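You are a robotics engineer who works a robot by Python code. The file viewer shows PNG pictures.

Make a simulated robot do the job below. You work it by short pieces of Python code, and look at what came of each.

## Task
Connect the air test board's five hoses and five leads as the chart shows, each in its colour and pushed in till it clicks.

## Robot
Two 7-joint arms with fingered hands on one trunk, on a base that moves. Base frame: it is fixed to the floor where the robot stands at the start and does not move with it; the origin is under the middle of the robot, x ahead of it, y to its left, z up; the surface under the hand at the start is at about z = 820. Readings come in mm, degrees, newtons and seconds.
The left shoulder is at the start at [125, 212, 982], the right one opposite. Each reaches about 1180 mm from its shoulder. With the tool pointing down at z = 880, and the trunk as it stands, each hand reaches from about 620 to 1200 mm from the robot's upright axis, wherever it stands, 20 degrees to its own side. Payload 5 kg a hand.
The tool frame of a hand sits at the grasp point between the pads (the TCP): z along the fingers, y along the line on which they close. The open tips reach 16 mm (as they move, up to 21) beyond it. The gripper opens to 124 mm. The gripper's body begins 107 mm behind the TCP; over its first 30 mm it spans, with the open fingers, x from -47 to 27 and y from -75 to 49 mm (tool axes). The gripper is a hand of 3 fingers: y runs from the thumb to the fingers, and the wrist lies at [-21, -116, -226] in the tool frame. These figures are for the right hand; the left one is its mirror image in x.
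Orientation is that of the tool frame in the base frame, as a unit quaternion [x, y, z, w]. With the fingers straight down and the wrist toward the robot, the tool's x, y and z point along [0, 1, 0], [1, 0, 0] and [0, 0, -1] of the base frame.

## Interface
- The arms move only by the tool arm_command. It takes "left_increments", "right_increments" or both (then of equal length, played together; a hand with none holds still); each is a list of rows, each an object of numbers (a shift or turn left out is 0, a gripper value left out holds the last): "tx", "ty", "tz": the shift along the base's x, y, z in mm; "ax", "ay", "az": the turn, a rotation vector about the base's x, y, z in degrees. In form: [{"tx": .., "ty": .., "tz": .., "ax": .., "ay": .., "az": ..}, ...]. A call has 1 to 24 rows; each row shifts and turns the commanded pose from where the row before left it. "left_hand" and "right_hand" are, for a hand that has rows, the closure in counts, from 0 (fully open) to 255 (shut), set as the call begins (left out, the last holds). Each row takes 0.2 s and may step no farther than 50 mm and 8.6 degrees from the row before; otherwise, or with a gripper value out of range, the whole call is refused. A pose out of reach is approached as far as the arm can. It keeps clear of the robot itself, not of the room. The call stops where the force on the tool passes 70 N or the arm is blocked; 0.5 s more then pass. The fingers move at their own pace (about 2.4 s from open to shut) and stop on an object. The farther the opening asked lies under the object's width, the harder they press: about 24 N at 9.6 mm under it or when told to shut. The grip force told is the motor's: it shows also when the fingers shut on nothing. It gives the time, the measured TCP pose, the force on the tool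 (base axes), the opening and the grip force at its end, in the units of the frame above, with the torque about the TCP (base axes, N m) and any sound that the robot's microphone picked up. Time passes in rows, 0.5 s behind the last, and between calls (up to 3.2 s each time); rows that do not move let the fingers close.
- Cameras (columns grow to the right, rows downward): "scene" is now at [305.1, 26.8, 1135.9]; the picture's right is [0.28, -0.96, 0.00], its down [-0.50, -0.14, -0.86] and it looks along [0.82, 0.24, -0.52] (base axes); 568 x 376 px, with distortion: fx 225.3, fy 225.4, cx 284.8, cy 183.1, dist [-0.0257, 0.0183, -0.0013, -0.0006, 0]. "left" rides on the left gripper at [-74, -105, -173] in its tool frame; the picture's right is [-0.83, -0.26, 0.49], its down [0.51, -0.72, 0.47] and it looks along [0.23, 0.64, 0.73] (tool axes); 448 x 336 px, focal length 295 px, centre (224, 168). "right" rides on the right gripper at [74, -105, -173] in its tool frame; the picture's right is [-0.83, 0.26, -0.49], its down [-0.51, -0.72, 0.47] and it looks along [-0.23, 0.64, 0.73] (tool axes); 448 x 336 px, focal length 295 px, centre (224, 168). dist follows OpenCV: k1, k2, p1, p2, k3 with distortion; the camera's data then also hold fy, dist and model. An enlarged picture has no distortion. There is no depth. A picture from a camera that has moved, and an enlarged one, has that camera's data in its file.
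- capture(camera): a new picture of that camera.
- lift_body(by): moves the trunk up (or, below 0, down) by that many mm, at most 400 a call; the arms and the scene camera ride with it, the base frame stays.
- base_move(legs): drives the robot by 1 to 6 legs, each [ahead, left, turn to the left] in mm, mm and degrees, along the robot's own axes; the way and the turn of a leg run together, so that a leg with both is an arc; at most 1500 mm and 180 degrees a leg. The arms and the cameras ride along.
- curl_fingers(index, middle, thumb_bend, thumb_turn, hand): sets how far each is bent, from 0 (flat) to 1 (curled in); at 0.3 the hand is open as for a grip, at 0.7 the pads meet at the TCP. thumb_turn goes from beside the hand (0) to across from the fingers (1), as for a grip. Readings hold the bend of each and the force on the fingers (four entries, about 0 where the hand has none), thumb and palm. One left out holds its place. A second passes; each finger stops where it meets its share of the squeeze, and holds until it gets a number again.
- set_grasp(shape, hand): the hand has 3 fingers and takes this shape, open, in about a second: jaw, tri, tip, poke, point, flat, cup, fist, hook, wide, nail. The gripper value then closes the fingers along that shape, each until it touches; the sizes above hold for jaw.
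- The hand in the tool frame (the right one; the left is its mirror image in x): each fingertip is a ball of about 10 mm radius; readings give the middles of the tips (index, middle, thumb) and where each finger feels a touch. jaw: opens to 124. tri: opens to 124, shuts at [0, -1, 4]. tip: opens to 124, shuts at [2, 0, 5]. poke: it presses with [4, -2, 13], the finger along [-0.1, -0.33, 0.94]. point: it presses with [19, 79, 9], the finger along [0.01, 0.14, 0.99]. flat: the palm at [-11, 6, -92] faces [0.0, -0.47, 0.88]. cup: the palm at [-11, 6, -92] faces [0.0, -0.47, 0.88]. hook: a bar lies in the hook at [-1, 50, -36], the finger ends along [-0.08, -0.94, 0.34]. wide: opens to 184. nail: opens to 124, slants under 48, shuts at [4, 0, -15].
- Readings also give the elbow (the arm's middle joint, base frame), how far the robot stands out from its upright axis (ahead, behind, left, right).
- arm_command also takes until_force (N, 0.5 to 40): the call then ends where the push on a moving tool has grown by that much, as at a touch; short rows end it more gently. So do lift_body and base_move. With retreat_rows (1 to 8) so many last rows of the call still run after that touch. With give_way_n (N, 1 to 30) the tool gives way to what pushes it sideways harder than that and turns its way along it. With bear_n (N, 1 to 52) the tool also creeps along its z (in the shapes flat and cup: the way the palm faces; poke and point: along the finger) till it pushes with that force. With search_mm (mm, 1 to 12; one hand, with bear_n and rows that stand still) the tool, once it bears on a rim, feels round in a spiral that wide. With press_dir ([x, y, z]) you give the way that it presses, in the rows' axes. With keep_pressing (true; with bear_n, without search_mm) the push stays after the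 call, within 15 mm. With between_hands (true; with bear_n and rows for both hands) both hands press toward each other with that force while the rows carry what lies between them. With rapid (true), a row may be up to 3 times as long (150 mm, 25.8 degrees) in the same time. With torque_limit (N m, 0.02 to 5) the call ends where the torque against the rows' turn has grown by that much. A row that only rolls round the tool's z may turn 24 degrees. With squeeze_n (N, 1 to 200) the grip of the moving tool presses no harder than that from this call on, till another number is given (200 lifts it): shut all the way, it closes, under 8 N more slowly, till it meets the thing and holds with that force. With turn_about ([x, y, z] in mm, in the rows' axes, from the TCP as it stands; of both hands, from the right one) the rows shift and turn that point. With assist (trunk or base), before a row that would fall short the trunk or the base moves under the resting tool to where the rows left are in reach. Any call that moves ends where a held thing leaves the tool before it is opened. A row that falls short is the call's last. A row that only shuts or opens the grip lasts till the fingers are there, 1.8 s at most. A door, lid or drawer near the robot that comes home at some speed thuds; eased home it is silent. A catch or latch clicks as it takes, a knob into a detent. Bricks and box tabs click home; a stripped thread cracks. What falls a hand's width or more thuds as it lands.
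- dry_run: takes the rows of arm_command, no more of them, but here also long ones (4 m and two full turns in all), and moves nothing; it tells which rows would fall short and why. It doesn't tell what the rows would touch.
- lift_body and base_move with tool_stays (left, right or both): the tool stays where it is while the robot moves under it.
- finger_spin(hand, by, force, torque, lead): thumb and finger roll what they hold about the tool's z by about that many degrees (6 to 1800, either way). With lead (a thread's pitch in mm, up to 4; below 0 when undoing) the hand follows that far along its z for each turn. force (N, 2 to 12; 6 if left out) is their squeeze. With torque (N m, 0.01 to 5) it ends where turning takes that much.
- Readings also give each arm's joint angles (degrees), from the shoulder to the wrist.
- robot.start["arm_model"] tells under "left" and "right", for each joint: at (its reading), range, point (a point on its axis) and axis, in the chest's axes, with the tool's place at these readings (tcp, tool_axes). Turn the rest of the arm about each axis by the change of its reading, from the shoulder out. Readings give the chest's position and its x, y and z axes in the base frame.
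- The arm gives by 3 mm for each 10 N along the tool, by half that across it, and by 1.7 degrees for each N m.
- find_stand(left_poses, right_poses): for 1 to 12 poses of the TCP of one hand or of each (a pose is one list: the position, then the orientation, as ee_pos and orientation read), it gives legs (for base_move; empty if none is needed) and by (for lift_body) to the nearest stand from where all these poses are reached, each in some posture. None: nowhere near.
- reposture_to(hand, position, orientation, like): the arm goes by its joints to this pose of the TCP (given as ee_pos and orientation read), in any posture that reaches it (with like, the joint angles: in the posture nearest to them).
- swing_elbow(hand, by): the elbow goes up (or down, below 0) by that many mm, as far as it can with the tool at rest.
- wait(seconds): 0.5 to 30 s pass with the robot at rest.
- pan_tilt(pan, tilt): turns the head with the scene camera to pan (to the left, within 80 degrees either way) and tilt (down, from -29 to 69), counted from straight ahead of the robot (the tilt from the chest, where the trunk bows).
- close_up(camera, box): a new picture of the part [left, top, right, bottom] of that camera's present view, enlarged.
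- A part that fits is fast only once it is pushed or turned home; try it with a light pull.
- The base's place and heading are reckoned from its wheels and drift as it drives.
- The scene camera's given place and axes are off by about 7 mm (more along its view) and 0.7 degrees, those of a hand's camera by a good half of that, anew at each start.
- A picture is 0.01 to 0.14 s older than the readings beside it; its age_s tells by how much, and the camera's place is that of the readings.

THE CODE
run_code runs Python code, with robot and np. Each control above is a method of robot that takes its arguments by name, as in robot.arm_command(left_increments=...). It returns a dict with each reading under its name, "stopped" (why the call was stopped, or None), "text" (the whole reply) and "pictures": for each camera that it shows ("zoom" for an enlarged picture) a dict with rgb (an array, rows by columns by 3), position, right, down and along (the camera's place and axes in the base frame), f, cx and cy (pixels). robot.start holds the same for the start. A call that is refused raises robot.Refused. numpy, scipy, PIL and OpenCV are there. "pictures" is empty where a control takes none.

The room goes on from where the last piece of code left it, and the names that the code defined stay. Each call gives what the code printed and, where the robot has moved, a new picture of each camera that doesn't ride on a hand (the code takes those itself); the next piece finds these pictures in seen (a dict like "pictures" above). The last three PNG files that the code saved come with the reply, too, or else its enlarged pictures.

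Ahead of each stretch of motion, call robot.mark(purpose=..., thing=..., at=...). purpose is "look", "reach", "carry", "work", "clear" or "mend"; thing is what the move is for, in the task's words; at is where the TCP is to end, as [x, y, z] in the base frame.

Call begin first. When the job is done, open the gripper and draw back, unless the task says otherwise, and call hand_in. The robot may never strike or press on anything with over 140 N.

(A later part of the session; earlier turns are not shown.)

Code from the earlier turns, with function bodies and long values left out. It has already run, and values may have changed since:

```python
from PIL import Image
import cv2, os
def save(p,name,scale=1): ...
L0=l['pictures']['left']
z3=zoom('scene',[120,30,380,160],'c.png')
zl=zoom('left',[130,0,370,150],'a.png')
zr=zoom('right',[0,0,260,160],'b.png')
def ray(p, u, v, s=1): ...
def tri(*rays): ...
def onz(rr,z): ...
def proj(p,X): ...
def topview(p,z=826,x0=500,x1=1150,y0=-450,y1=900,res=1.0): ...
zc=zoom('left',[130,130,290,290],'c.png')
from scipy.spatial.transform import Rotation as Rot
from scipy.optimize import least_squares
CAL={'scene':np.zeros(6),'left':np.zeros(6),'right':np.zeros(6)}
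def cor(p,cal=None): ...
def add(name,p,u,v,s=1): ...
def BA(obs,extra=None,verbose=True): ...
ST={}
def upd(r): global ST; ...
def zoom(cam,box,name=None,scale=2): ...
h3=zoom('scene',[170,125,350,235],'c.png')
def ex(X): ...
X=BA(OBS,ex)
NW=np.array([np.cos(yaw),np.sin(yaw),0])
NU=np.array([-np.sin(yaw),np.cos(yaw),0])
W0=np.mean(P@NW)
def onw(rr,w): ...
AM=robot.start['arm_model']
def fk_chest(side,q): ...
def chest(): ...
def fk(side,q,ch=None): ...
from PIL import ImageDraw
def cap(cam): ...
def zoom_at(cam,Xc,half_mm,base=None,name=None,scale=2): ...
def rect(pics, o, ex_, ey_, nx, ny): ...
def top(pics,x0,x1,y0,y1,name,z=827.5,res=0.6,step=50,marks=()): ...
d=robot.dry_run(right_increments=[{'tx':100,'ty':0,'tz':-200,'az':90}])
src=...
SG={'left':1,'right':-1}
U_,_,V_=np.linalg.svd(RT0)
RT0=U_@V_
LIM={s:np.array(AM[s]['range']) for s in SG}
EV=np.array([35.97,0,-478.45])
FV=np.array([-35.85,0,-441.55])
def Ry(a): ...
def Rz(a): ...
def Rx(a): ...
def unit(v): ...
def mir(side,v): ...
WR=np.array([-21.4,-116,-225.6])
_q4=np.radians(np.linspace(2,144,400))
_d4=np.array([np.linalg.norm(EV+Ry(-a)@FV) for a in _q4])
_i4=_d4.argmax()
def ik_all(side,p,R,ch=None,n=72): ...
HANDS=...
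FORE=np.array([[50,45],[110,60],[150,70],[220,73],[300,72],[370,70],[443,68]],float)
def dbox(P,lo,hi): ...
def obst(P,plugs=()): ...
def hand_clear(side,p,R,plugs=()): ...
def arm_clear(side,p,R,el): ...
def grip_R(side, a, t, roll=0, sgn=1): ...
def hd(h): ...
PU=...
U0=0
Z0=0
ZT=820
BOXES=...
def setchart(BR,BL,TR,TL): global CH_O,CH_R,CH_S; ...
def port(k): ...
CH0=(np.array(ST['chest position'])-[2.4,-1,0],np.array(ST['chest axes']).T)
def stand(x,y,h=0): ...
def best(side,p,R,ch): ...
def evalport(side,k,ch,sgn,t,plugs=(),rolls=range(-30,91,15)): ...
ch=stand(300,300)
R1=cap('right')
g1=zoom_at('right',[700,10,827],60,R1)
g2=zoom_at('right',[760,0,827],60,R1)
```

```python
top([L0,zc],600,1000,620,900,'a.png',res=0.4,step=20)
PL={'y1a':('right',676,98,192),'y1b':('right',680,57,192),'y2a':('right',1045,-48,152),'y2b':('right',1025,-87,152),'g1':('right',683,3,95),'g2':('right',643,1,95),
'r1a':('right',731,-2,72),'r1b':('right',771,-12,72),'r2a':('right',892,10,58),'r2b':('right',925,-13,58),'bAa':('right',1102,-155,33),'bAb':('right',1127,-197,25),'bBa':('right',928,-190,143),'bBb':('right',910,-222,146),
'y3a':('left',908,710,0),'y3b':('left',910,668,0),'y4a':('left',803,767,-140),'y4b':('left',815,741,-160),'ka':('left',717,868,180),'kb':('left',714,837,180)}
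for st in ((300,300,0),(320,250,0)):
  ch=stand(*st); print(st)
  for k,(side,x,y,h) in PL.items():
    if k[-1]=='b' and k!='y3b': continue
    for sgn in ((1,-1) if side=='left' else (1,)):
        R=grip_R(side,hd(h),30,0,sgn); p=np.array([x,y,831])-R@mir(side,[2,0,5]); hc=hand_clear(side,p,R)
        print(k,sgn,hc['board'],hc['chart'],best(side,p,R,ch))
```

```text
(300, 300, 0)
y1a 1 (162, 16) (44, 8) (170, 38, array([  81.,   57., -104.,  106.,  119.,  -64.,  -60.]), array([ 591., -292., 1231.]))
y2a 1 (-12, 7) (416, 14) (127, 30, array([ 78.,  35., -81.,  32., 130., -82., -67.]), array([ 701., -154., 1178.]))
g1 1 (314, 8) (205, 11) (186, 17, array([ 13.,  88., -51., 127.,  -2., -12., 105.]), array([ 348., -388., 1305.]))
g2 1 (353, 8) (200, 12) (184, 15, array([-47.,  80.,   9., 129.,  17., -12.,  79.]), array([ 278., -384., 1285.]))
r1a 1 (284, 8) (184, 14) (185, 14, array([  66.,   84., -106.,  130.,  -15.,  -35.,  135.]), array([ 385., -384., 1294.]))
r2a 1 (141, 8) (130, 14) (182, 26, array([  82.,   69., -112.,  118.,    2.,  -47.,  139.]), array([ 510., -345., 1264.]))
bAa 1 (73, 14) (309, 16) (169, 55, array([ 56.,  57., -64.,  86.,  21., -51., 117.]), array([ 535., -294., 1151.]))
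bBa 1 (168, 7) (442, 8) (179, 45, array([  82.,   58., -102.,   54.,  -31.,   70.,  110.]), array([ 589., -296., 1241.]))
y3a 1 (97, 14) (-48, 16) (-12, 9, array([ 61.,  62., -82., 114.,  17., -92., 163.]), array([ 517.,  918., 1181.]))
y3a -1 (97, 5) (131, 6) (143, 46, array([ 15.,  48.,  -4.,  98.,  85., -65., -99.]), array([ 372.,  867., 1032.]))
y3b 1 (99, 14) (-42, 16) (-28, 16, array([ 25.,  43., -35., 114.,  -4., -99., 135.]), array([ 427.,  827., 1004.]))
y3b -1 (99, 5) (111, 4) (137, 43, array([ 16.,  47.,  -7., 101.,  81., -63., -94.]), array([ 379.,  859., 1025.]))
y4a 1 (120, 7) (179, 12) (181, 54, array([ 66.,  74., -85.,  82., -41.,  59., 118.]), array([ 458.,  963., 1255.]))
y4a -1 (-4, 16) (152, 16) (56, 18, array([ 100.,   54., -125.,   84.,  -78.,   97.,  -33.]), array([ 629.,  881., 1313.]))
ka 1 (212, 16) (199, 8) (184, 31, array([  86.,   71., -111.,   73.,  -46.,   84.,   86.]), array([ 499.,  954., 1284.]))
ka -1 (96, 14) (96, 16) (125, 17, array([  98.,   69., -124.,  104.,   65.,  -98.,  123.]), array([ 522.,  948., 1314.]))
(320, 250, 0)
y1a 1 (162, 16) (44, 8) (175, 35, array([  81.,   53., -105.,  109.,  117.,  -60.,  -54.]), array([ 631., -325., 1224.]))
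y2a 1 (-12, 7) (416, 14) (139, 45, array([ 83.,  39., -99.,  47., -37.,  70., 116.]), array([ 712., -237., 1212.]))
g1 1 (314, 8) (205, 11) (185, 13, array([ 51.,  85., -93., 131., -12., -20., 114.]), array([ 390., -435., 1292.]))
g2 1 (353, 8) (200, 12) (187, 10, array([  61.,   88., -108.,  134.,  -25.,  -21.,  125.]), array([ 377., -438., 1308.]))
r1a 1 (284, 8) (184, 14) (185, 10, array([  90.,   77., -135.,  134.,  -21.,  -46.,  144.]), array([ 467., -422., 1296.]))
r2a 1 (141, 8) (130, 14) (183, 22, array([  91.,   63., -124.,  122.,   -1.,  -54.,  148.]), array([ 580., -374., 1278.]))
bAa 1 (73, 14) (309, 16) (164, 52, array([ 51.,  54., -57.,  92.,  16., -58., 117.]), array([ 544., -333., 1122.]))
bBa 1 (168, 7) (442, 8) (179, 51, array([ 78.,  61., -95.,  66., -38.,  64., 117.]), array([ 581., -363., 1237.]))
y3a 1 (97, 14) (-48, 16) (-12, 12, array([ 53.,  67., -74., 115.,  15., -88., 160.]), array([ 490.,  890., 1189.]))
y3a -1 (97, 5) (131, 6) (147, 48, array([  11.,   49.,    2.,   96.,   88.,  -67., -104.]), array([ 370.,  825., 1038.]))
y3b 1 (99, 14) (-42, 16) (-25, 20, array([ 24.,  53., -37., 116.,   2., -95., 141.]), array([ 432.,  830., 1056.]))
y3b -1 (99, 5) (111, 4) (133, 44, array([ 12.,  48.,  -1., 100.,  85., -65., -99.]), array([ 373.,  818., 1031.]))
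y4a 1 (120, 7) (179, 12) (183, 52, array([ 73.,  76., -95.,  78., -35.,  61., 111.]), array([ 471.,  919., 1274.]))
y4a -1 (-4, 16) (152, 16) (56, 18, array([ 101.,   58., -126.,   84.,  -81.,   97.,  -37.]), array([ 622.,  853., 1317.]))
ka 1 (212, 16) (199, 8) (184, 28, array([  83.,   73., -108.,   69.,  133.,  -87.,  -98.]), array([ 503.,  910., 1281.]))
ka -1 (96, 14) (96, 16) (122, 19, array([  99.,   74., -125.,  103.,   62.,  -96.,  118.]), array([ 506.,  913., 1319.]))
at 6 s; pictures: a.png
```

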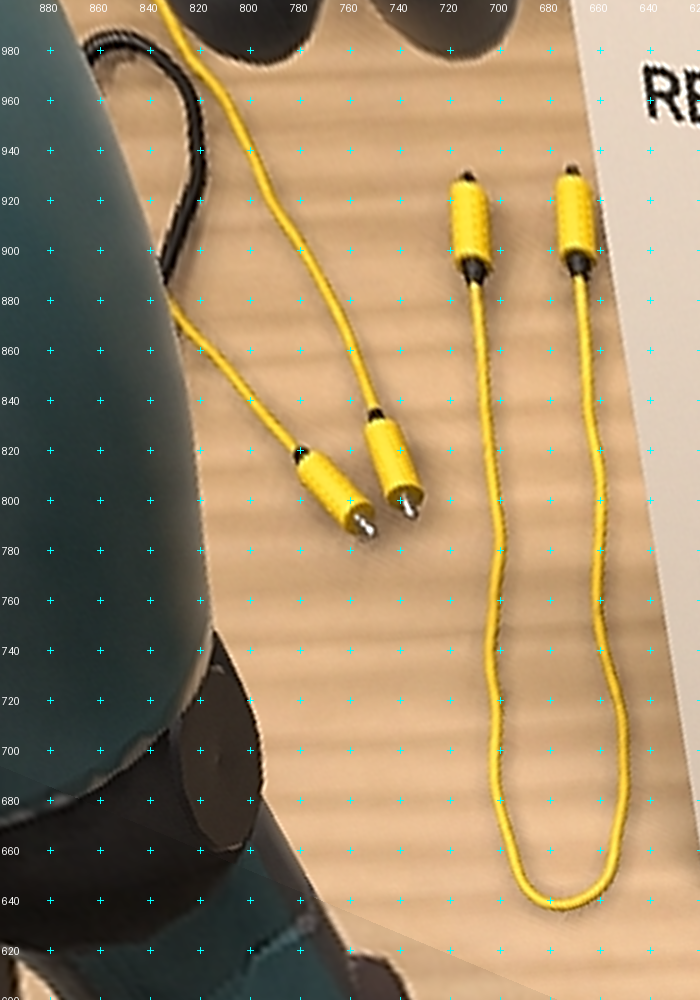

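```python
robot.mark(purpose='reach',thing='air test board',at=[938,317,1218])
r=upd(robot.base_move(legs=[[298,281,0]])); print(r['stopped'],r['robot x, y, heading'],r['chest position'],r['stands out'])
robot.mark(purpose='look',thing='air test board and leads',at=list(r['right_ee_pos']))
r=upd(robot.pan_tilt(pan=-8,tilt=52)); print(r['text'])
S2=cap('scene');L2=cap('left');R2=cap('right'); save(S2,'a.png',2); save(L2,'b.png',2); save(R2,'c.png',2)
```

```text
None [296.5, 282.0, 0.0] [304.1, 280.4, 1355.7] [736.0, 260.0, 731.0, 493.0]
clock: 11.1
left_ee_pos: [812.6, 842.8, 1268.0]
left_orientation: [0.707, 0.707, -0.001, 0.0]
left_force: [-0.5, -0.6, 0.2]
left_moment: [-0.01, 0.05, 0.02]
left_opening: 123.7
left_grip_force: 0.0
left_shape: jaw
left_bend: [0.3, 0.3, 0.3, 0.97]
left_finger forces: [0.0, 0.0, 0.0, 0.0, 0.0, 0.0]
left_fingertips: [[-9.0, 70.8, 4.9], [16.0, 70.7, 5.2], [-0.8, -72.2, 2.4]]
left_joint angles: [28.6, 63.0, 27.1, 116.5, 68.5, -103.3, 12.6]
left_elbow: [406.9, 927.9, 1164.6]
right_ee_pos: [934.6, 316.6, 1218.6]
right_orientation: [0.707, 0.707, 0.0, 0.001]
right_force: [0.2, 0.1, -0.6]
right_moment: [-0.02, 0.01, 0.02]
right_opening: 123.5
right_grip_force: 0.0
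right_shape: jaw
right_bend: [0.3, 0.3, 0.3, 0.97]
right_finger forces: [0.0, 0.0, 0.1, 0.0, 0.0, 0.0]
right_fingertips: [[8.9, 71.1, 4.9], [-16.4, 71.4, 5.2], [0.4, -72.7, 2.2]]
right_joint angles: [112.6, 30.2, -88.5, 115.3, 63.0, -89.0, 85.1]
right_elbow: [748.7, -137.6, 1423.1]
trunk travel left (down, up): [-535.0, 29.0]
robot x, y, heading: [296.5, 281.9, 0.0]
stands out: [736.0, 260.0, 730.0, 494.0]
chest position: [303.9, 280.1, 1355.7]
chest axes: [[0.9728, 0.0004, -0.2316], [-0.0004, 1.0, 0.0], [0.2316, 0.0001, 0.9728]]
head pan, tilt: [-8.0, 52.0]
at 11 s; pictures: scene, a.png, b.png, c.png
```

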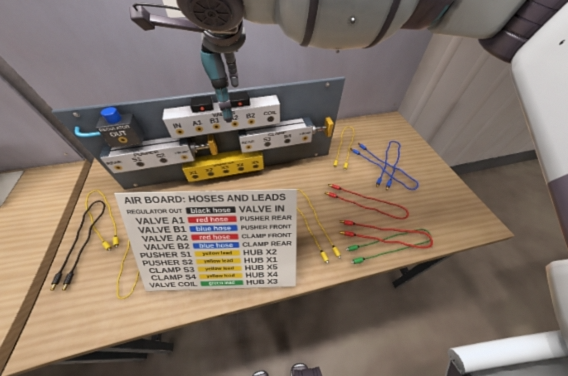

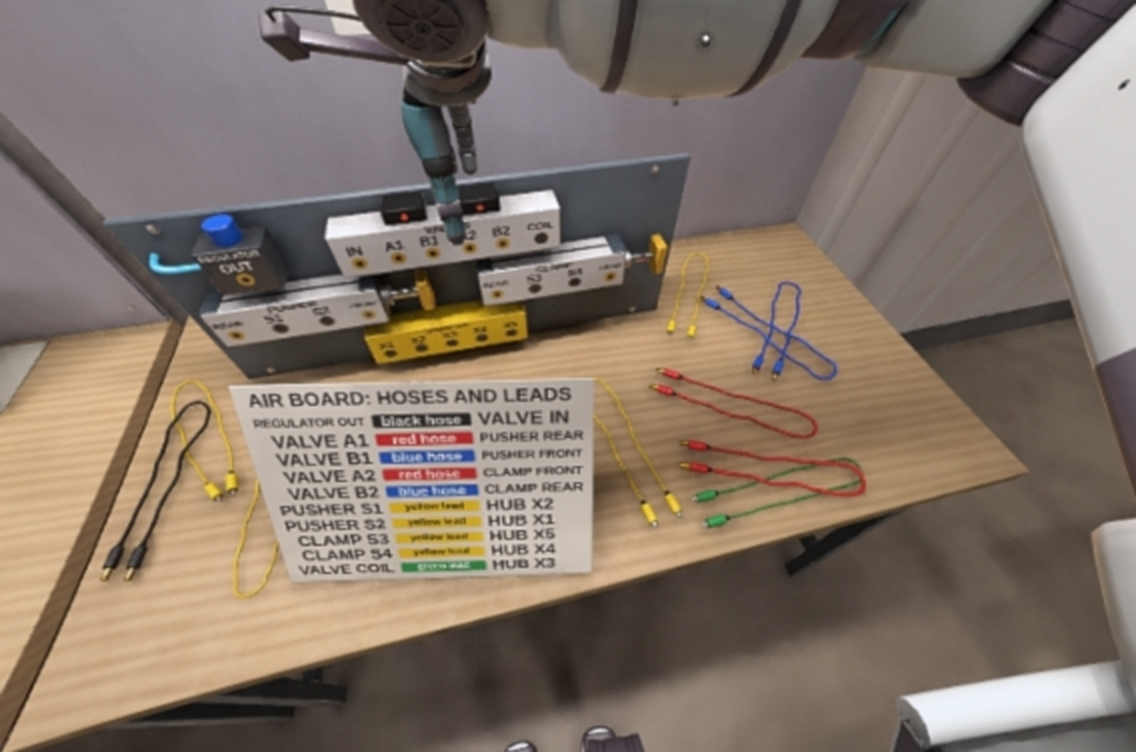

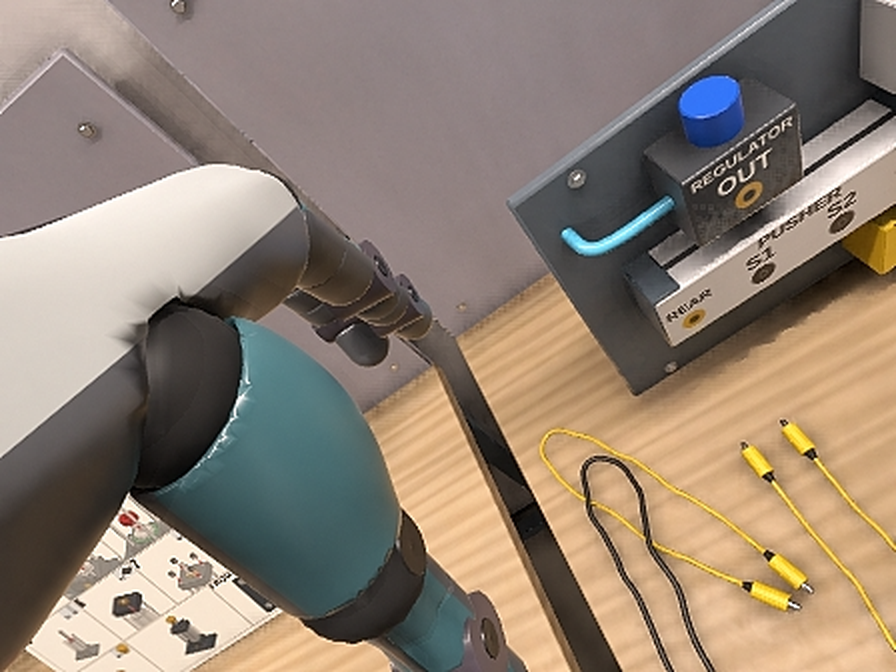

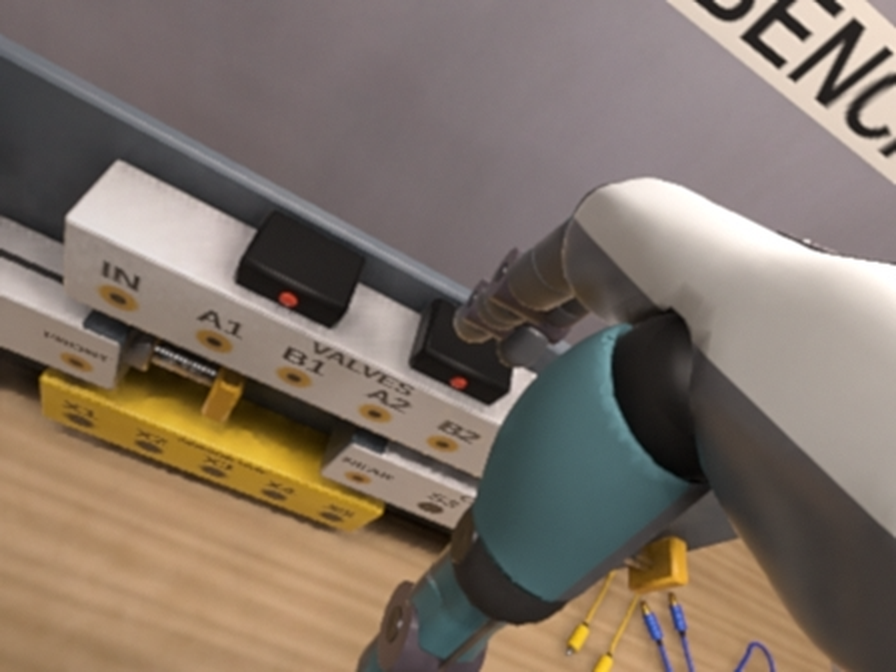

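```python
sA=zoom('scene',[105,120,200,183]); sB=zoom('scene',[160,110,255,173]); sC=zoom('scene',[225,100,320,163]); sD=zoom('scene',[180,135,275,198])
rA=zoom('right',[20,130,140,220]); rB=zoom('right',[110,170,240,268]); lA=zoom('left',[330,80,448,175])
def patch(p,k,half=16,res=0.2,dw=0,c=None):
    c=port(k) if c is None else c; n=int(2*half/res)+1
    return rect([p],c+NW*dw+NU*half+np.array([0,0,half]),-NU*res,np.array([0,0,-res]),n,n)
def inview(p,Xp,m=12):
    q=cor(p); uv=proj(q,Xp)[0]; H,W=p['rgb'].shape[:2]; return (Xp-q['position'])@q['along']>0 and m<uv[0]<W-m and m<uv[1]<H-m
def sheet(ims,name,cols=7,labels=None):
    h,w=ims[0].shape[:2]; rows=(len(ims)+cols-1)//cols; S=Image.new('RGB',(cols*w,rows*h))
    d=ImageDraw.Draw(S)
    for i,m in enumerate(ims):
        S.paste(Image.fromarray(m),((i%cols)*w,(i//cols)*h))
        if labels: d.text(((i%cols)*w+2,(i//cols)*h+2),labels[i],fill=(255,0,0))
    S.save(name)
ims=[];lb=[]
for n,p in (('sA',sA),('sB',sB),('sC',sC),('sD',sD),('rA',rA),('rB',rB),('lA',lA)):
    for k in PU:
        if inview(p,port(k),25): ims.append(patch(p,k,20,0.33)); lb.append(n+' '+k)
sheet(ims,'a.png',10,lb); save(rA,'b.png',2)
```

```text
at 11 s; pictures: a.png, b.png
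```

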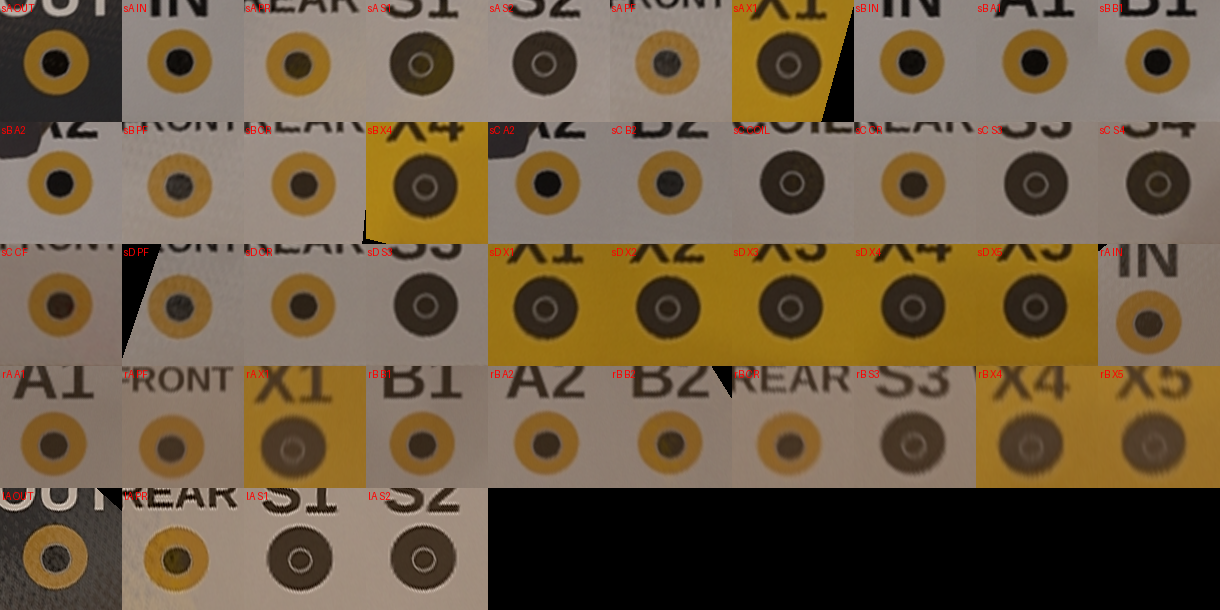

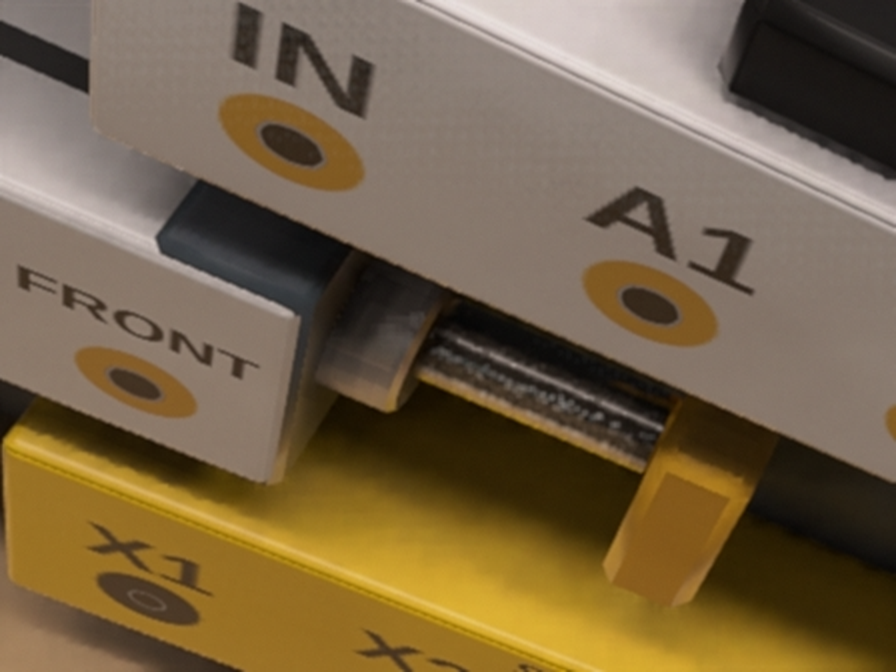

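```python
from scipy.ndimage import map_coordinates, gaussian_filter
def find_ring(p,k,half=20,res=0.2,R0=10.6,srch=8,c0=None):
    c0=port(k) if c0 is None else c0
    im=patch(p,k,half,res,c=c0).astype(float); valid=im.sum(2)>0; im=gaussian_filter(im,(1.5,1.5,0)); n=im.shape[0]; c=(n-1)/2
    ang=np.linspace(0,2*np.pi,72,endpoint=False); ca,sa=np.cos(ang),np.sin(ang)
    def samp(x,y): return np.stack([map_coordinates(im[...,i],[y,x],order=1,mode='nearest') for i in range(3)],-1)
    g=np.arange(-srch,srch+.1,0.6)/res; GX,GY=np.meshgrid(g+c,g+c); gx=GX.reshape(-1,1); gy=GY.reshape(-1,1)
    d=np.linalg.norm(samp(gx+ca*(R0+1)/res,gy+sa*(R0+1)/res)-samp(gx+ca*(R0-1)/res,gy+sa*(R0-1)/res),axis=-1)
    i=np.sqrt(d).mean(1).argmax(); cx,cy=gx[i,0],gy[i,0]
    for it in range(2):
        rr=np.arange(R0-1.6,R0+1.6,0.05)/res; pr=samp(cx+np.outer(ca,rr),cy+np.outer(sa,rr)); gr=np.linalg.norm(np.gradient(pr,axis=1),axis=-1)
        wgt=np.maximum(gr-0.6*gr.max(1,keepdims=True),0)+1e-9; re=(wgt*rr).sum(1)/wgt.sum(1); px,py=cx+ca*re,cy+sa*re
        s=least_squares(lambda x:np.r_[np.hypot(px-x[0],py-x[1])-x[2],(x[2]-R0/res)*2],[cx,cy,R0/res],loss='cauchy',f_scale=0.8); cx,cy,rad=s.x
    good=np.mean(np.abs(s.fun[:72])*res<0.3)
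    Xp=c0-NU*(cx-c)*res-np.array([0,0,1.])*(cy-c)*res
    return Xp,good,rad*res
POBS=[]
def meta(p): return {k:x for k,x in p.items() if k!='rgb'}
def addports(p,ep=1,keys=None,verbose=True,ming=0.7):
    out=[]
    for k in (keys or PU):
        if inview(p,port(k),15):
            Xp,good,rad=find_ring(p,k)
            if good>ming:
                u,v=proj(cor(p),Xp)[0]; POBS.append((k,meta(p),u,v,ep)); d=Xp-port(k); out.append('%s %.1f,%.1f g%.2f'%(k,d@NU,d[2],good))
    if verbose: print(p['cam'],out)
for p in (z3,zl,zr,h3): addports(p,0)
for p in (sA,sB,sC,sD,rA,rB,lA): addports(p,1)
BP=np.array([5.0,1044,0,0,0,0]) # yaw,w,u0,z0,lean,roll
EP={0:np.zeros(3)}; CUR=1
PU0=dict(PU); keys=list(PU)
def bframe(b):
    R=Rz(np.radians(b[0]))@Ry(np.radians(b[4]))@Rx(np.radians(b[5]))
    return R
def BA2(free_ports=True,verbose=True):
    global BP,NW,NU,W0,U0,Z0,PU
    cams=['scene','left','right']; sig=np.r_[[4,4,7,.5,.5,.5],[2.5,2.5,4,.3,.3,.3],[2.5,2.5,4,.3,.3,.3]]
    G={}
    for k,p,u,v,ep in POBS: G.setdefault((p['cam'],tuple(p['position']),tuple(p['along']),ep),[]).append((k,p,u,v))
    gk=list(G); eps=sorted({g[3] for g in gk}-{CUR}); D=[]
    for g in gk:
        p0=G[g][0][1]; R=np.c_[p0['right'],p0['down'],p0['along']]; U,_,Vt=np.linalg.svd(R); R=U@Vt
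        D.append((cams.index(g[0]),np.array(p0['position']),R,np.array([keys.index(o[0]) for o in G[g]]),np.array([[(o[2]-o[1]['cx'])/o[1]['f'],(o[3]-o[1]['cy'])/o[1]['f']] for o in G[g]]),np.array([0.25/o[1]['f']+1e-4 for o in G[g]]),g[3]))
    P0=np.array([PU0[k] for k in keys],float); ne=len(eps)
    def f(x):
        b=x[18:24]; dp=x[24:64].reshape(-1,2); e=dict(zip(eps,x[64:64+3*ne].reshape(-1,3))); nz=x[64+3*ne:].reshape(-1,6)
        Ry_=Rz(np.radians(b[0])); Pl=np.c_[np.zeros(20),P0[:,0]+dp[:,0]-308,P0[:,1]+dp[:,1]-980]
        PW=Pl@bframe(b).T+Ry_@[b[1],308+b[2],0]+[0,0,980+b[3]]
        r=[x[:18]/sig,dp.ravel()/0.15,b[4:]/0.1,x[64:64+3*ne]/np.tile([10,10,1],ne),(nz/[.3,.3,.3,.05,.05,.05]).ravel()]
        for j,(ci,o,R,idx,xy,sg,ep) in enumerate(D):
            Pw=PW[idx]
            if ep!=CUR: Pw=(Pw-[300,280,0])@Rz(np.radians(e[ep][2])).T+[300+e[ep][0],280+e[ep][1],0]
            c=x[6*ci:6*ci+6]+nz[j]; Q=(Pw-o-R@c[:3])@(R@Rot.from_rotvec(np.radians(c[3:])).as_matrix())
            r.append(((Q[:,:2]/Q[:,2:]-xy)/sg[:,None]).ravel())
        return np.concatenate(r)
    x0=np.r_[np.concatenate([CAL[c] for c in cams]),BP,np.zeros(40),np.zeros(3*ne),np.zeros(6*len(D))]
    s=least_squares(f,x0,loss='soft_l1',f_scale=2,x_scale='jac')
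    for i,c in enumerate(cams): CAL[c]=s.x[6*i:6*i+6]
    BP=s.x[18:24]; y=np.radians(BP[0]); NW=np.array([np.cos(y),np.sin(y),0]); NU=np.array([-np.sin(y),np.cos(y),0]); W0,U0,Z0=BP[1:4]
    cov=np.sqrt(np.diag(np.linalg.inv(s.jac.T@s.jac)))
    if verbose:
        for i,c in enumerate(cams): print(c,CAL[c],'+-',cov[6*i:6*i+6])
        print('board',BP,'+-',cov[18:24],'ep',s.x[64:64+3*ne],'dp max',np.abs(s.x[24:64]).max()); n0=18+42+3*ne+6*len(D)
        print('rms',np.sqrt(np.mean(s.fun[n0:]**2)),'pose noise',np.sqrt((s.x[64+3*ne:].reshape(-1,6)**2).mean(0)))
    return s
s=BA2()
```

```text
scene ['OUT 0.1,0.7 g0.99', 'IN 0.1,0.7 g0.99', 'A1 -0.0,0.7 g0.99', 'B1 -0.1,0.7 g1.00', 'A2 -0.0,0.7 g1.00', 'B2 -0.0,0.7 g1.00', 'COIL 0.0,0.8 g1.00', 'S3 0.1,0.8 g0.92', 'S4 0.1,0.8 g1.00', 'CF 0.3,0.9 g1.00', 'X5 0.1,0.8 g0.94']
left ['OUT 0.2,0.4 g0.94', 'IN 0.6,0.5 g0.99', 'A1 0.5,0.5 g0.97', 'B1 0.4,0.6 g0.99', 'S1 0.0,0.5 g0.94', 'S2 0.2,0.7 g0.86', 'PF 0.2,0.7 g0.85', 'CR 0.4,0.8 g0.93', 'S3 0.1,0.8 g0.92', 'X4 -0.0,0.8 g0.76', 'X5 0.1,0.9 g0.81']
right ['COIL -0.3,-0.1 g1.00', 'CR 0.0,0.3 g0.97', 'S3 -0.0,0.2 g0.97', 'S4 0.0,0.1 g1.00', 'CF 0.2,0.2 g1.00', 'X2 -0.4,0.8 g0.75', 'X3 -0.3,0.8 g0.75', 'X4 -0.1,0.8 g0.81', 'X5 0.1,0.8 g0.92']
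scene ['OUT 0.4,0.3 g0.92', 'IN 0.3,0.5 g0.96', 'A1 0.2,0.6 g0.92', 'B1 0.1,0.7 g1.00', 'A2 0.1,0.7 g0.96', 'B2 0.1,0.7 g0.93', 'COIL 0.1,0.8 g0.93', 'PR 0.7,0.0 g0.96', 'S1 0.4,0.1 g1.00', 'S2 0.3,0.2 g0.93', 'PF 0.3,0.3 g0.94', 'CR 0.3,0.5 g0.89', 'S3 0.1,0.7 g0.99', 'S4 0.2,0.7 g1.00', 'CF 0.1,0.8 g0.74', 'X5 0.2,0.7 g0.79']
scene ['OUT 1.6,-0.4 g1.00', 'IN 1.1,-0.1 g1.00', 'PR 2.2,-1.0 g1.00', 'S1 1.7,-0.9 g1.00', 'S2 1.4,-0.7 g1.00', 'PF 1.2,-0.5 g1.00', 'X1 1.3,-1.0 g1.00']
scene ['IN 1.0,-0.3 g1.00', 'A1 0.7,-0.2 g1.00', 'B1 0.5,-0.1 g1.00', 'A2 0.3,0.0 g1.00', 'B2 0.2,0.1 g0.89', 'S2 1.3,-1.0 g0.81', 'PF 1.1,-0.8 g1.00', 'CR 0.5,-0.4 g1.00', 'X4 0.5,-1.0 g1.00']
scene ['A2 0.4,-0.0 g1.00', 'B2 0.3,0.1 g1.00', 'COIL 0.2,0.2 g1.00', 'CR 0.6,-0.4 g1.00', 'S3 0.3,-0.2 g1.00', 'S4 0.2,-0.0 g1.00', 'CF 0.2,0.1 g1.00']
scene ['PF 1.0,-0.5 g0.96', 'CR 0.6,-0.1 g1.00', 'S3 0.4,0.1 g1.00', 'X1 1.1,-0.9 g1.00', 'X2 0.9,-0.8 g1.00', 'X3 0.7,-0.6 g1.00', 'X4 0.6,-0.4 g1.00', 'X5 0.6,-0.3 g1.00']
right ['IN 3.4,-5.7 g1.00', 'A1 2.4,-5.5 g1.00', 'PF 3.8,-6.5 g1.00', 'X1 3.8,-6.7 g0.88']
right ['B1 1.6,-5.4 g1.00', 'A2 0.9,-5.3 g1.00', 'B2 0.3,-5.2 g1.00', 'CR 1.3,-5.6 g0.99', 'S3 0.7,-5.3 g0.99', 'X4 2.1,-5.7 g0.86', 'X5 1.8,-5.5 g0.86']
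left ['OUT 1.9,-2.6 g1.00', 'PR 2.2,-3.4 g1.00', 'S1 1.7,-3.1 g0.96', 'S2 1.3,-2.9 g0.97']
scene [ 5.24 -0.31  0.71  0.32  0.82  0.09] +- [1.85 1.77 1.93 0.08 0.12 0.11]
left [ 4.    0.11  2.25 -0.14 -0.11 -0.03] +- [1.62 1.71 2.12 0.12 0.11 0.13]
right [-2.3  -2.33 -8.53  0.03 -0.18  0.21] +- [1.92 1.54 1.86 0.1  0.09 0.11]
board [   5.19 1042.34   -1.19   -0.06   -0.04    0.01] +- [0.14 1.87 2.47 2.04 0.07 0.07] ep [ 1.84  0.29 -0.12] dp max 0.11070661295524314
rms 0.25042057996616807 pose noise [0.04 0.03 0.07 0.01 0.02 0.01]
at 11 s; pictures: none, as the robot has not moved
```

```python
src2='''
from scipy.spatial.transform import Slerp, RotationSpline
from scipy.interpolate import CubicSpline, BSpline
from scipy.optimize import minimize
def pose(side): return np.array(ST[side+'_ee_pos'],float), Rot.from_quat(ST[side+'_orientation']).as_matrix()
def qnow(side): return np.array(ST[side+'_joint angles'],float)
def jac(side,q,ch=None):
    p,R,pts,axs=fk(side,q,ch); return p,R,pts,np.vstack([np.cross(axs,p-pts).T/300,axs.T])
WQ=np.ones(7)
def simulate(side,Ps,Rs,q0=None,sub=3):
    q=qnow(side) if q0 is None else np.array(q0,float); Q=[q.copy()]; err=[0]
    lo,hi=LIM[side].T
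    for i in range(1,len(Ps)):
        dr=Rot.from_matrix(Rs[i]@Rs[i-1].T).as_rotvec()
        for j in list(range(1,sub+1))+[sub]:
            pt=Ps[i-1]+(Ps[i]-Ps[i-1])*j/sub; Rt=Rot.from_rotvec(dr*j/sub).as_matrix()@Rs[i-1]
            p,R,pts,J=jac(side,q); e=np.r_[(pt-p)/300,Rot.from_matrix(Rt@R.T).as_rotvec()]
            w=WQ.copy()
            for _ in range(3):
                dq=np.degrees(w*(J.T@np.linalg.solve((J*w)@J.T+1e-4*np.eye(6),e))); bad=((q+dq>hi)|(q+dq<lo))&(w>1e-6)
                if not bad.any(): break
                w[bad]=1e-7
            q=np.clip(q+dq,lo,hi)
        p,R,_,_=fk(side,q); err.append(np.linalg.norm(p-Ps[i])+5*np.degrees(Rot.from_matrix(Rs[i]@R.T).magnitude())); Q.append(q.copy())
    return np.array(Q),np.array(err)
def bez(pts,s):
    pts=np.array(pts,float); n=len(pts); k=min(3,n-1)
    t=np.r_[np.zeros(k),np.linspace(0,1,n-k+1),np.ones(k)]
    return BSpline(t,pts,k)(s)
def retime(Pd,Rd,vmax=45,wmax=7.8,ease=2.0,nmax=None):
    dp=np.linalg.norm(np.diff(Pd,axis=0),axis=1)/vmax; RR=Rot.from_matrix(Rd); dr=np.degrees((RR[1:]*RR[:-1].inv()).magnitude())/wmax
    L=np.r_[0,np.cumsum(np.maximum(np.maximum(dp,dr),1e-7))]; T=L[-1]
    n=max(int(np.ceil(T+ease*0.75)),2)
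    while True:
        v=np.minimum(1,np.minimum(np.arange(n)+0.8,n-np.arange(n)-0.2)/max(ease,1e-3))
        if v.sum()>=T: break
        n+=1
    ls=np.r_[0,np.cumsum(v)]/v.sum()*T; ls[-1]=T; ls=np.minimum(ls,T)
    return np.array([np.interp(ls,L,Pd[:,i]) for i in range(3)]).T, Slerp(L,RR)(ls).as_matrix()
def sstep(s,a=0,b=1): x=np.clip((s-a)/(b-a),0,1); return x
def path(side,p1,R1,via=(),q1=None,rs=(0,1),start=None,Rvia=None,**kw):
    p0,R0=start[:2] if start else pose(side); s=np.linspace(0,1,160); Pd=bez([p0,*via,p1],s); x=sstep(s,*rs)
    if q1 is not None:
        q0=start[2] if start else qnow(side); Rj=np.array([fk(side,q0+(np.array(q1)-q0)*a)[1] for a in np.linspace(0,1,30)]); Rj[0]=R0; Rj[-1]=R1
        Rd=Slerp(np.linspace(0,1,30),Rot.from_matrix(Rj))(x).as_matrix()
    elif Rvia is not None: Rd=RotationSpline(np.linspace(0,1,len(Rvia)+2),Rot.from_matrix([R0,*Rvia,R1]))(x).as_matrix()
    else: Rd=Slerp([0,1],Rot.from_matrix([R0,R1]))(x).as_matrix()
    return retime(Pd,Rd,**kw)
def rows(Ps,Rs):
    out=[]
    for i in range(1,len(Ps)):
        d=Ps[i]-Ps[i-1]; a=np.degrees(Rot.from_matrix(Rs[i]@Rs[i-1].T).as_rotvec())
        out.append(dict(zip(('tx','ty','tz','ax','ay','az'),[round(float(v),3) for v in np.r_[d,a]])))
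    return out
DONE=[]
def check(side,Ps,Rs,q0=None,show=3,dry=True):
    Q,err=simulate(side,Ps,Rs,q0); print('rows',len(Ps)-1,'max err %.1f'%err.max())
    for i in range(len(Ps)):
        if i%show and i!=len(Ps)-1: continue
        el=fk(side,Q[i])[2][3]; hc=hand_clear(side,Ps[i],Rs[i],DONE); ac=arm_clear(side,Ps[i],Rs[i],el[None])[0]
        print(i,Ps[i].round().astype(int).tolist(),Q[i].round().astype(int).tolist(),'el',el.round().astype(int).tolist(),'arm %d'%ac,{k[0]:v for k,v in hc.items()})
    if dry and len(Ps)<=25 and q0 is None: print(robot.dry_run(**{side+'_increments':rows(Ps,Rs)})['text'].split('\\n')[0][:400])
    return Q
LOG=[]
def brief(r,side):
    extra=[l for l in r['text'].split('\\n') if not l.startswith(('left_','right_','clock','trunk','robot x','stands','chest','head pan'))]
    print('t',r['clock'],'stop:',r['stopped'],extra); print(' p',r[side+'_ee_pos'],'F',r[side+'_force'],'M',r[side+'_moment'],'open',r[side+'_opening'],'grip',r[side+'_grip_force'])
    print(' q',r[side+'_joint angles'],'el',r[side+'_elbow'],'tips',r[side+'_fingertips'],'ff',r[side+'_finger forces'])
def go(side,Ps,Rs,hand=None,extra=(),quiet=False,**kw):
    rw=rows(Ps,Rs)+list(extra); q0=qnow(side); n=int(np.ceil(len(rw)/24)); m=int(np.ceil(len(rw)/n))
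    for i in range(n):
        a={side+'_increments':rw[i*m:(i+1)*m]}
        if hand is not None and i==0: a[side+'_hand']=int(hand)
        r=upd(robot.arm_command(**a,**kw))
        if r['stopped']: break
    LOG.append((side,Ps,Rs,q0,qnow(side),chest()))
    if not quiet: brief(r,side)
    return r
def barrel_pts(c,a,r=7,l0=-14,l1=14,n=40):
    a=unit(a); e1=unit(np.cross(a,[0.01,0.02,1])); e2=np.cross(a,e1); t=np.linspace(0,2*np.pi,n,endpoint=False); ring=r*(np.outer(np.cos(t),e1)+np.outer(np.sin(t),e2))
    return c+a*l0+ring, c+a*l1+ring
def draw_plug(p,c,a,kind,im,scale=2):
    d=ImageDraw.Draw(im); q=cor(p); pr,pl=(4,15) if kind=='hose' else (2.5,10)
    for r_,l0,l1,col in ((7,-14,14,(0,255,255)),(pr,14,14+pl,(255,0,255))):
        A,B=barrel_pts(c,a,r_,l0,l1); uv=(proj(q,np.vstack([A,B]))+.5)*scale-.5
        h=cv2.convexHull(uv.astype(np.float32))[:,0]; d.line([tuple(x) for x in h]+[tuple(h[0])],fill=col)
def colscore(rgb,col):
    x=rgb.astype(float)+8; r,g,b=x[...,0],x[...,1],x[...,2]; s=r+g+b
    if col=='yellow': return np.clip(((g-b)/(g+b)-0.25)/0.25,0,1)
    if col=='red': return np.clip(((r-g)/(r+g)-0.22)/0.2,0,1)
    if col=='green': return np.clip(((g-r)/(g+r)+0.05)/0.25,0,1)
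    if col=='blue': return np.clip(((b-r)/(b+r)+0.1)/0.4,0,1)
    if col=='black': return np.clip((290-s)/130,0,1)
def outline(q,c,a,n=120):
    A,B=barrel_pts(c,a); uv=proj(q,np.vstack([A,B])); h=cv2.convexHull(uv.astype(np.float32),returnPoints=False)[:,0]; h=uv[np.r_[h,h[0]]]
    L=np.r_[0,np.cumsum(np.linalg.norm(np.diff(h,axis=0),axis=1))]; t=np.linspace(0,L[-1],n,endpoint=False)
    P=np.c_[np.interp(t,L,h[:,0]),np.interp(t,L,h[:,1])]; T=np.roll(P,-1,0)-np.roll(P,1,0); N=np.c_[T[:,1],-T[:,0]]; N/=np.linalg.norm(N,axis=1)[:,None]
    if ((P-P.mean(0))*N).sum()<0: N=-N
    return P,N,q['f']/((c-q['position'])@q['along'])
def fit_table_plug(pics,col,x,y,h,z=None,freez=False,name=None,kind='lead'):
    z=ZT+7 if z is None else z; Qs=[cor(p) for p in pics]; sc=[colscore(p['rgb'],col) for p in pics]
    def mk(v): return np.array([v[0],v[1],v[3] if freez else z]),hd(v[2])
    v=np.array([x,y,h,z],float)
    for w in (2.5,1.2,0.6):
        bl=[gaussian_filter(s,0.5*w*outline(q,*mk(v))[2]) for s,q in zip(sc,Qs)]
        def cost(v):
            e=0
            for q,s in zip(Qs,bl):
                P,N,k=outline(q,*mk(v)); a=P-N*k*w*.6; b=P+N*k*w*.6
                e-=np.mean(map_coordinates(s,[a[:,1],a[:,0]],order=1)-map_coordinates(s,[b[:,1],b[:,0]],order=1))
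            return e+(0 if freez else 1e-4*(v[3]-z)**2)
        o=minimize(cost,v,method='Nelder-Mead',options=dict(initial_simplex=np.vstack([v,v+np.diag([w,w,3*w,w])]),xatol=0.03,fatol=1e-5)); v=o.x
    c,a=mk(v); print('plug',c,'heading %.1f'%v[2],'score %.2f'%(-o.fun/len(pics)))
    if name: show_plug(pics,c,a,kind,name)
    return c,v[2]
def show_plug(pics,c,a,kind,name,half=42,extra=()):
    ims=[]
    for p in pics:
        q=cor(p); k=q['f']/((c-q['position'])@q['along']); uv=proj(q,c)[0]; s=560/(2*half*k)
        M=np.array([[s,0,280-s*uv[0]],[0,s,280-s*uv[1]]]); im=Image.fromarray(cv2.warpAffine(p['rgb'],M,(560,560),flags=cv2.INTER_CUBIC))
        p2=dict(p); p2.update(f=p['f']*s,cx=280+s*(p['cx']-uv[0]),cy=280+s*(p['cy']-uv[1]))
        draw_plug(p2,c,a,kind,im,1); d=ImageDraw.Draw(im)
        for e,r_ in extra:
            u,v=proj(cor(p2),e)[0]; rr=r_*p2['f']/((e-q['position'])@q['along']); d.ellipse([u-rr,v-rr,u+rr,v+rr],outline=(0,255,0))
        ims.append(np.array(im))
    sheet(ims,name,len(ims))
'''
exec(src2)
sy=zoom_at('scene',[678,78,827],50,S2)
ca,ha=fit_table_plug([sy],'yellow',676,98,192,name='a.png'); cb,hb=fit_table_plug([sy],'yellow',680,57,192,name='b.png')
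ch1=zoom('scene',[100,175,200,242]); ch2=zoom('scene',[250,170,345,233]); 
for k in ('cTL','cTR','cBL','cBR'): print(k,proj(cor(S2),X[k])*2)
```

```text
plug [667.55  99.94 827.  ] heading 193.3 score 0.48
plug [677.43  59.17 827.  ] heading 193.2 score 0.44
cTL [[230.19 382.93]]
cTR [[595.86 376.68]]
cBL [[293.23 578.96]]
cBR [[590.36 569.29]]
at 11 s; pictures: a.png, b.png
```

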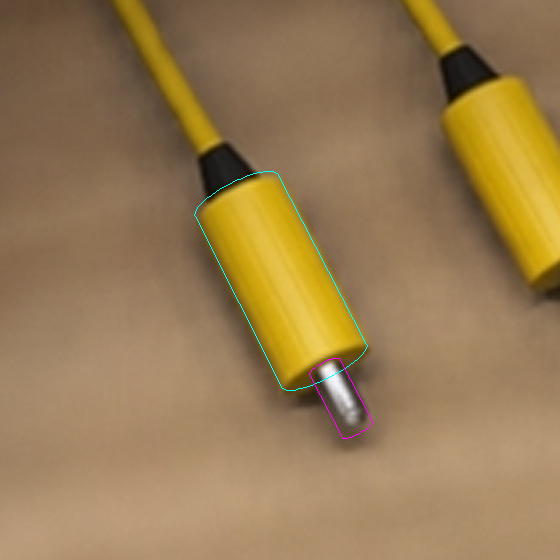

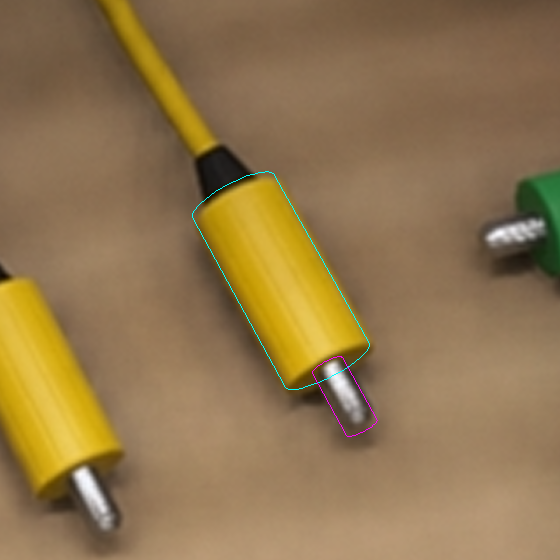

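```python
robot.mark(purpose='reach',thing='yellow lead',at=[669,100,835])
r=upd(robot.set_grasp(shape='tip',hand='right')); brief(r,'right'); print(r['right_bend'])
TILT=30; GP=np.array([2,0,5.])
Rg=grip_R('right',hd(ha),TILT); pg=ca+[0,0,4]-hd(ha)*2-Rg@GP
Ps,Rs=path('right',pg+[0,0,55],Rg,via=[[830,60,1200],[700,70,1020]]); Q=check('right',Ps,Rs,show=2)
```

```text
t 12.0 stop: None []
 p [934.6, 316.6, 1218.6] F [-0.3, -0.2, 0.3] M [-0.01, 0.02, -0.01] open 116.4 grip 0.0
 q [112.6, 30.2, -88.5, 115.3, 63.0, -89.0, 85.2] el [748.7, -137.6, 1423.1] tips [[-0.3, 71.4, 2.5], [-13.1, -4.1, -54.8], [0.4, -72.7, 2.2]] ff [0.0, 0.0, 0.0, 0.0, 0.1, 0.0]
[0.31, 0.92, 0.3, 0.97]
rows 16 max err 0.0
0 [935, 317, 1219] [113, 30, -88, 115, 63, -89, 85] el [749, -141, 1421] arm 286 {'t': (419, 11), 'b': (118, 12), 'c': (200, 11)}
2 [912, 265, 1212] [111, 39, -87, 121, 66, -83, 76] el [712, -207, 1407] arm 291 {'t': (413, 11), 'b': (122, 13), 'c': (187, 11)}
4 [870, 193, 1190] [108, 53, -86, 127, 73, -72, 58] el [638, -293, 1380] arm 305 {'t': (391, 13), 'b': (142, 13), 'c': (155, 11)}
6 [824, 137, 1152] [104, 64, -86, 129, 84, -63, 36] el [564, -347, 1354] arm 305 {'t': (349, 13), 'b': (159, 13), 'c': (122, 11)}
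8 [780, 104, 1102] [98, 70, -87, 128, 96, -58, 12] el [519, -369, 1335] arm 295 {'t': (297, 13), 'b': (189, 7), 'c': (78, 12)}
10 [740, 88, 1046] [92, 71, -89, 126, 105, -57, -10] el [507, -374, 1315] arm 271 {'t': (239, 13), 'b': (222, 7), 'c': (41, 12)}
12 [707, 86, 986] [86, 69, -92, 122, 112, -60, -29] el [523, -364, 1289] arm 234 {'t': (178, 13), 'b': (248, 16), 'c': (37, 8)}
14 [683, 93, 927] [81, 63, -94, 116, 115, -65, -44] el [557, -340, 1255] arm 190 {'t': (119, 13), 'b': (208, 16), 'c': (31, 8)}
16 [674, 101, 889] [79, 58, -95, 112, 117, -69, -52] el [583, -316, 1229] arm 163 {'t': (82, 13), 'b': (174, 16), 'c': (25, 8)}
every row is in reach
at 12 s; pictures: scene
```

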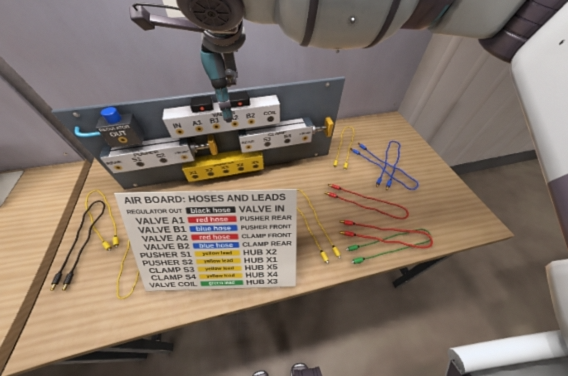

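```python
Ps,Rs=path('right',pg+[0,0,55],Rg,via=[[830,30,1200],[690,40,1000]]); Q=check('right',Ps,Rs,show=4)
r=go('right',Ps,Rs,hand=200); print(pg+[0,0,55], np.degrees(Rot.from_matrix(pose('right')[1]@Rg.T).as_rotvec()))
R3=cap('right'); S3=cap('scene'); save(R3,'a.png',2)
rz=zoom_at('right',ca+[0,0,25],60,R3,'b.png'); sz=zoom_at('scene',pose('right')[0]+[0,0,10],90,S3,'c.png')
```

```text
rows 16 max err 0.0
0 [935, 317, 1219] [113, 30, -88, 115, 63, -89, 85] el [749, -141, 1421] arm 286 {'t': (419, 11), 'b': (118, 12), 'c': (200, 11)}
4 [874, 186, 1191] [108, 54, -86, 127, 72, -73, 59] el [635, -295, 1381] arm 307 {'t': (392, 13), 'b': (141, 13), 'c': (158, 11)}
8 [780, 84, 1100] [98, 73, -88, 128, 96, -58, 10] el [501, -377, 1336] arm 307 {'t': (295, 13), 'b': (196, 7), 'c': (89, 12)}
12 [704, 69, 981] [87, 70, -93, 122, 112, -60, -31] el [509, -370, 1293] arm 246 {'t': (173, 13), 'b': (253, 16), 'c': (54, 8)}
16 [674, 101, 889] [80, 58, -96, 112, 117, -69, -53] el [584, -316, 1232] arm 163 {'t': (82, 13), 'b': (174, 16), 'c': (25, 8)}
every row is in reach
t 17.9 stop: None ["right joints allow a turn about the tool's z of: [190.0, -140.0]"]
 p [673.9, 103.3, 889.3] F [-1.1, -0.8, -0.3] M [-0.01, -0.01, 0.0] open 24.7 grip 0.1
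 q [79.3, 57.3, -96.1, 111.3, 116.8, -68.7, -52.4] el [587.8, -316.5, 1232.8] tips [[2.2, 23.5, 5.4], [-13.2, -4.3, -56.7], [0.1, -24.1, 3.6]] ff [0.0, 0.0, 0.0, 0.0, 0.1, 0.0]
[673.62 101.37 889.33] [-0.01  0.11  0.01]
at 18 s; pictures: scene, a.png, b.png, c.png
```

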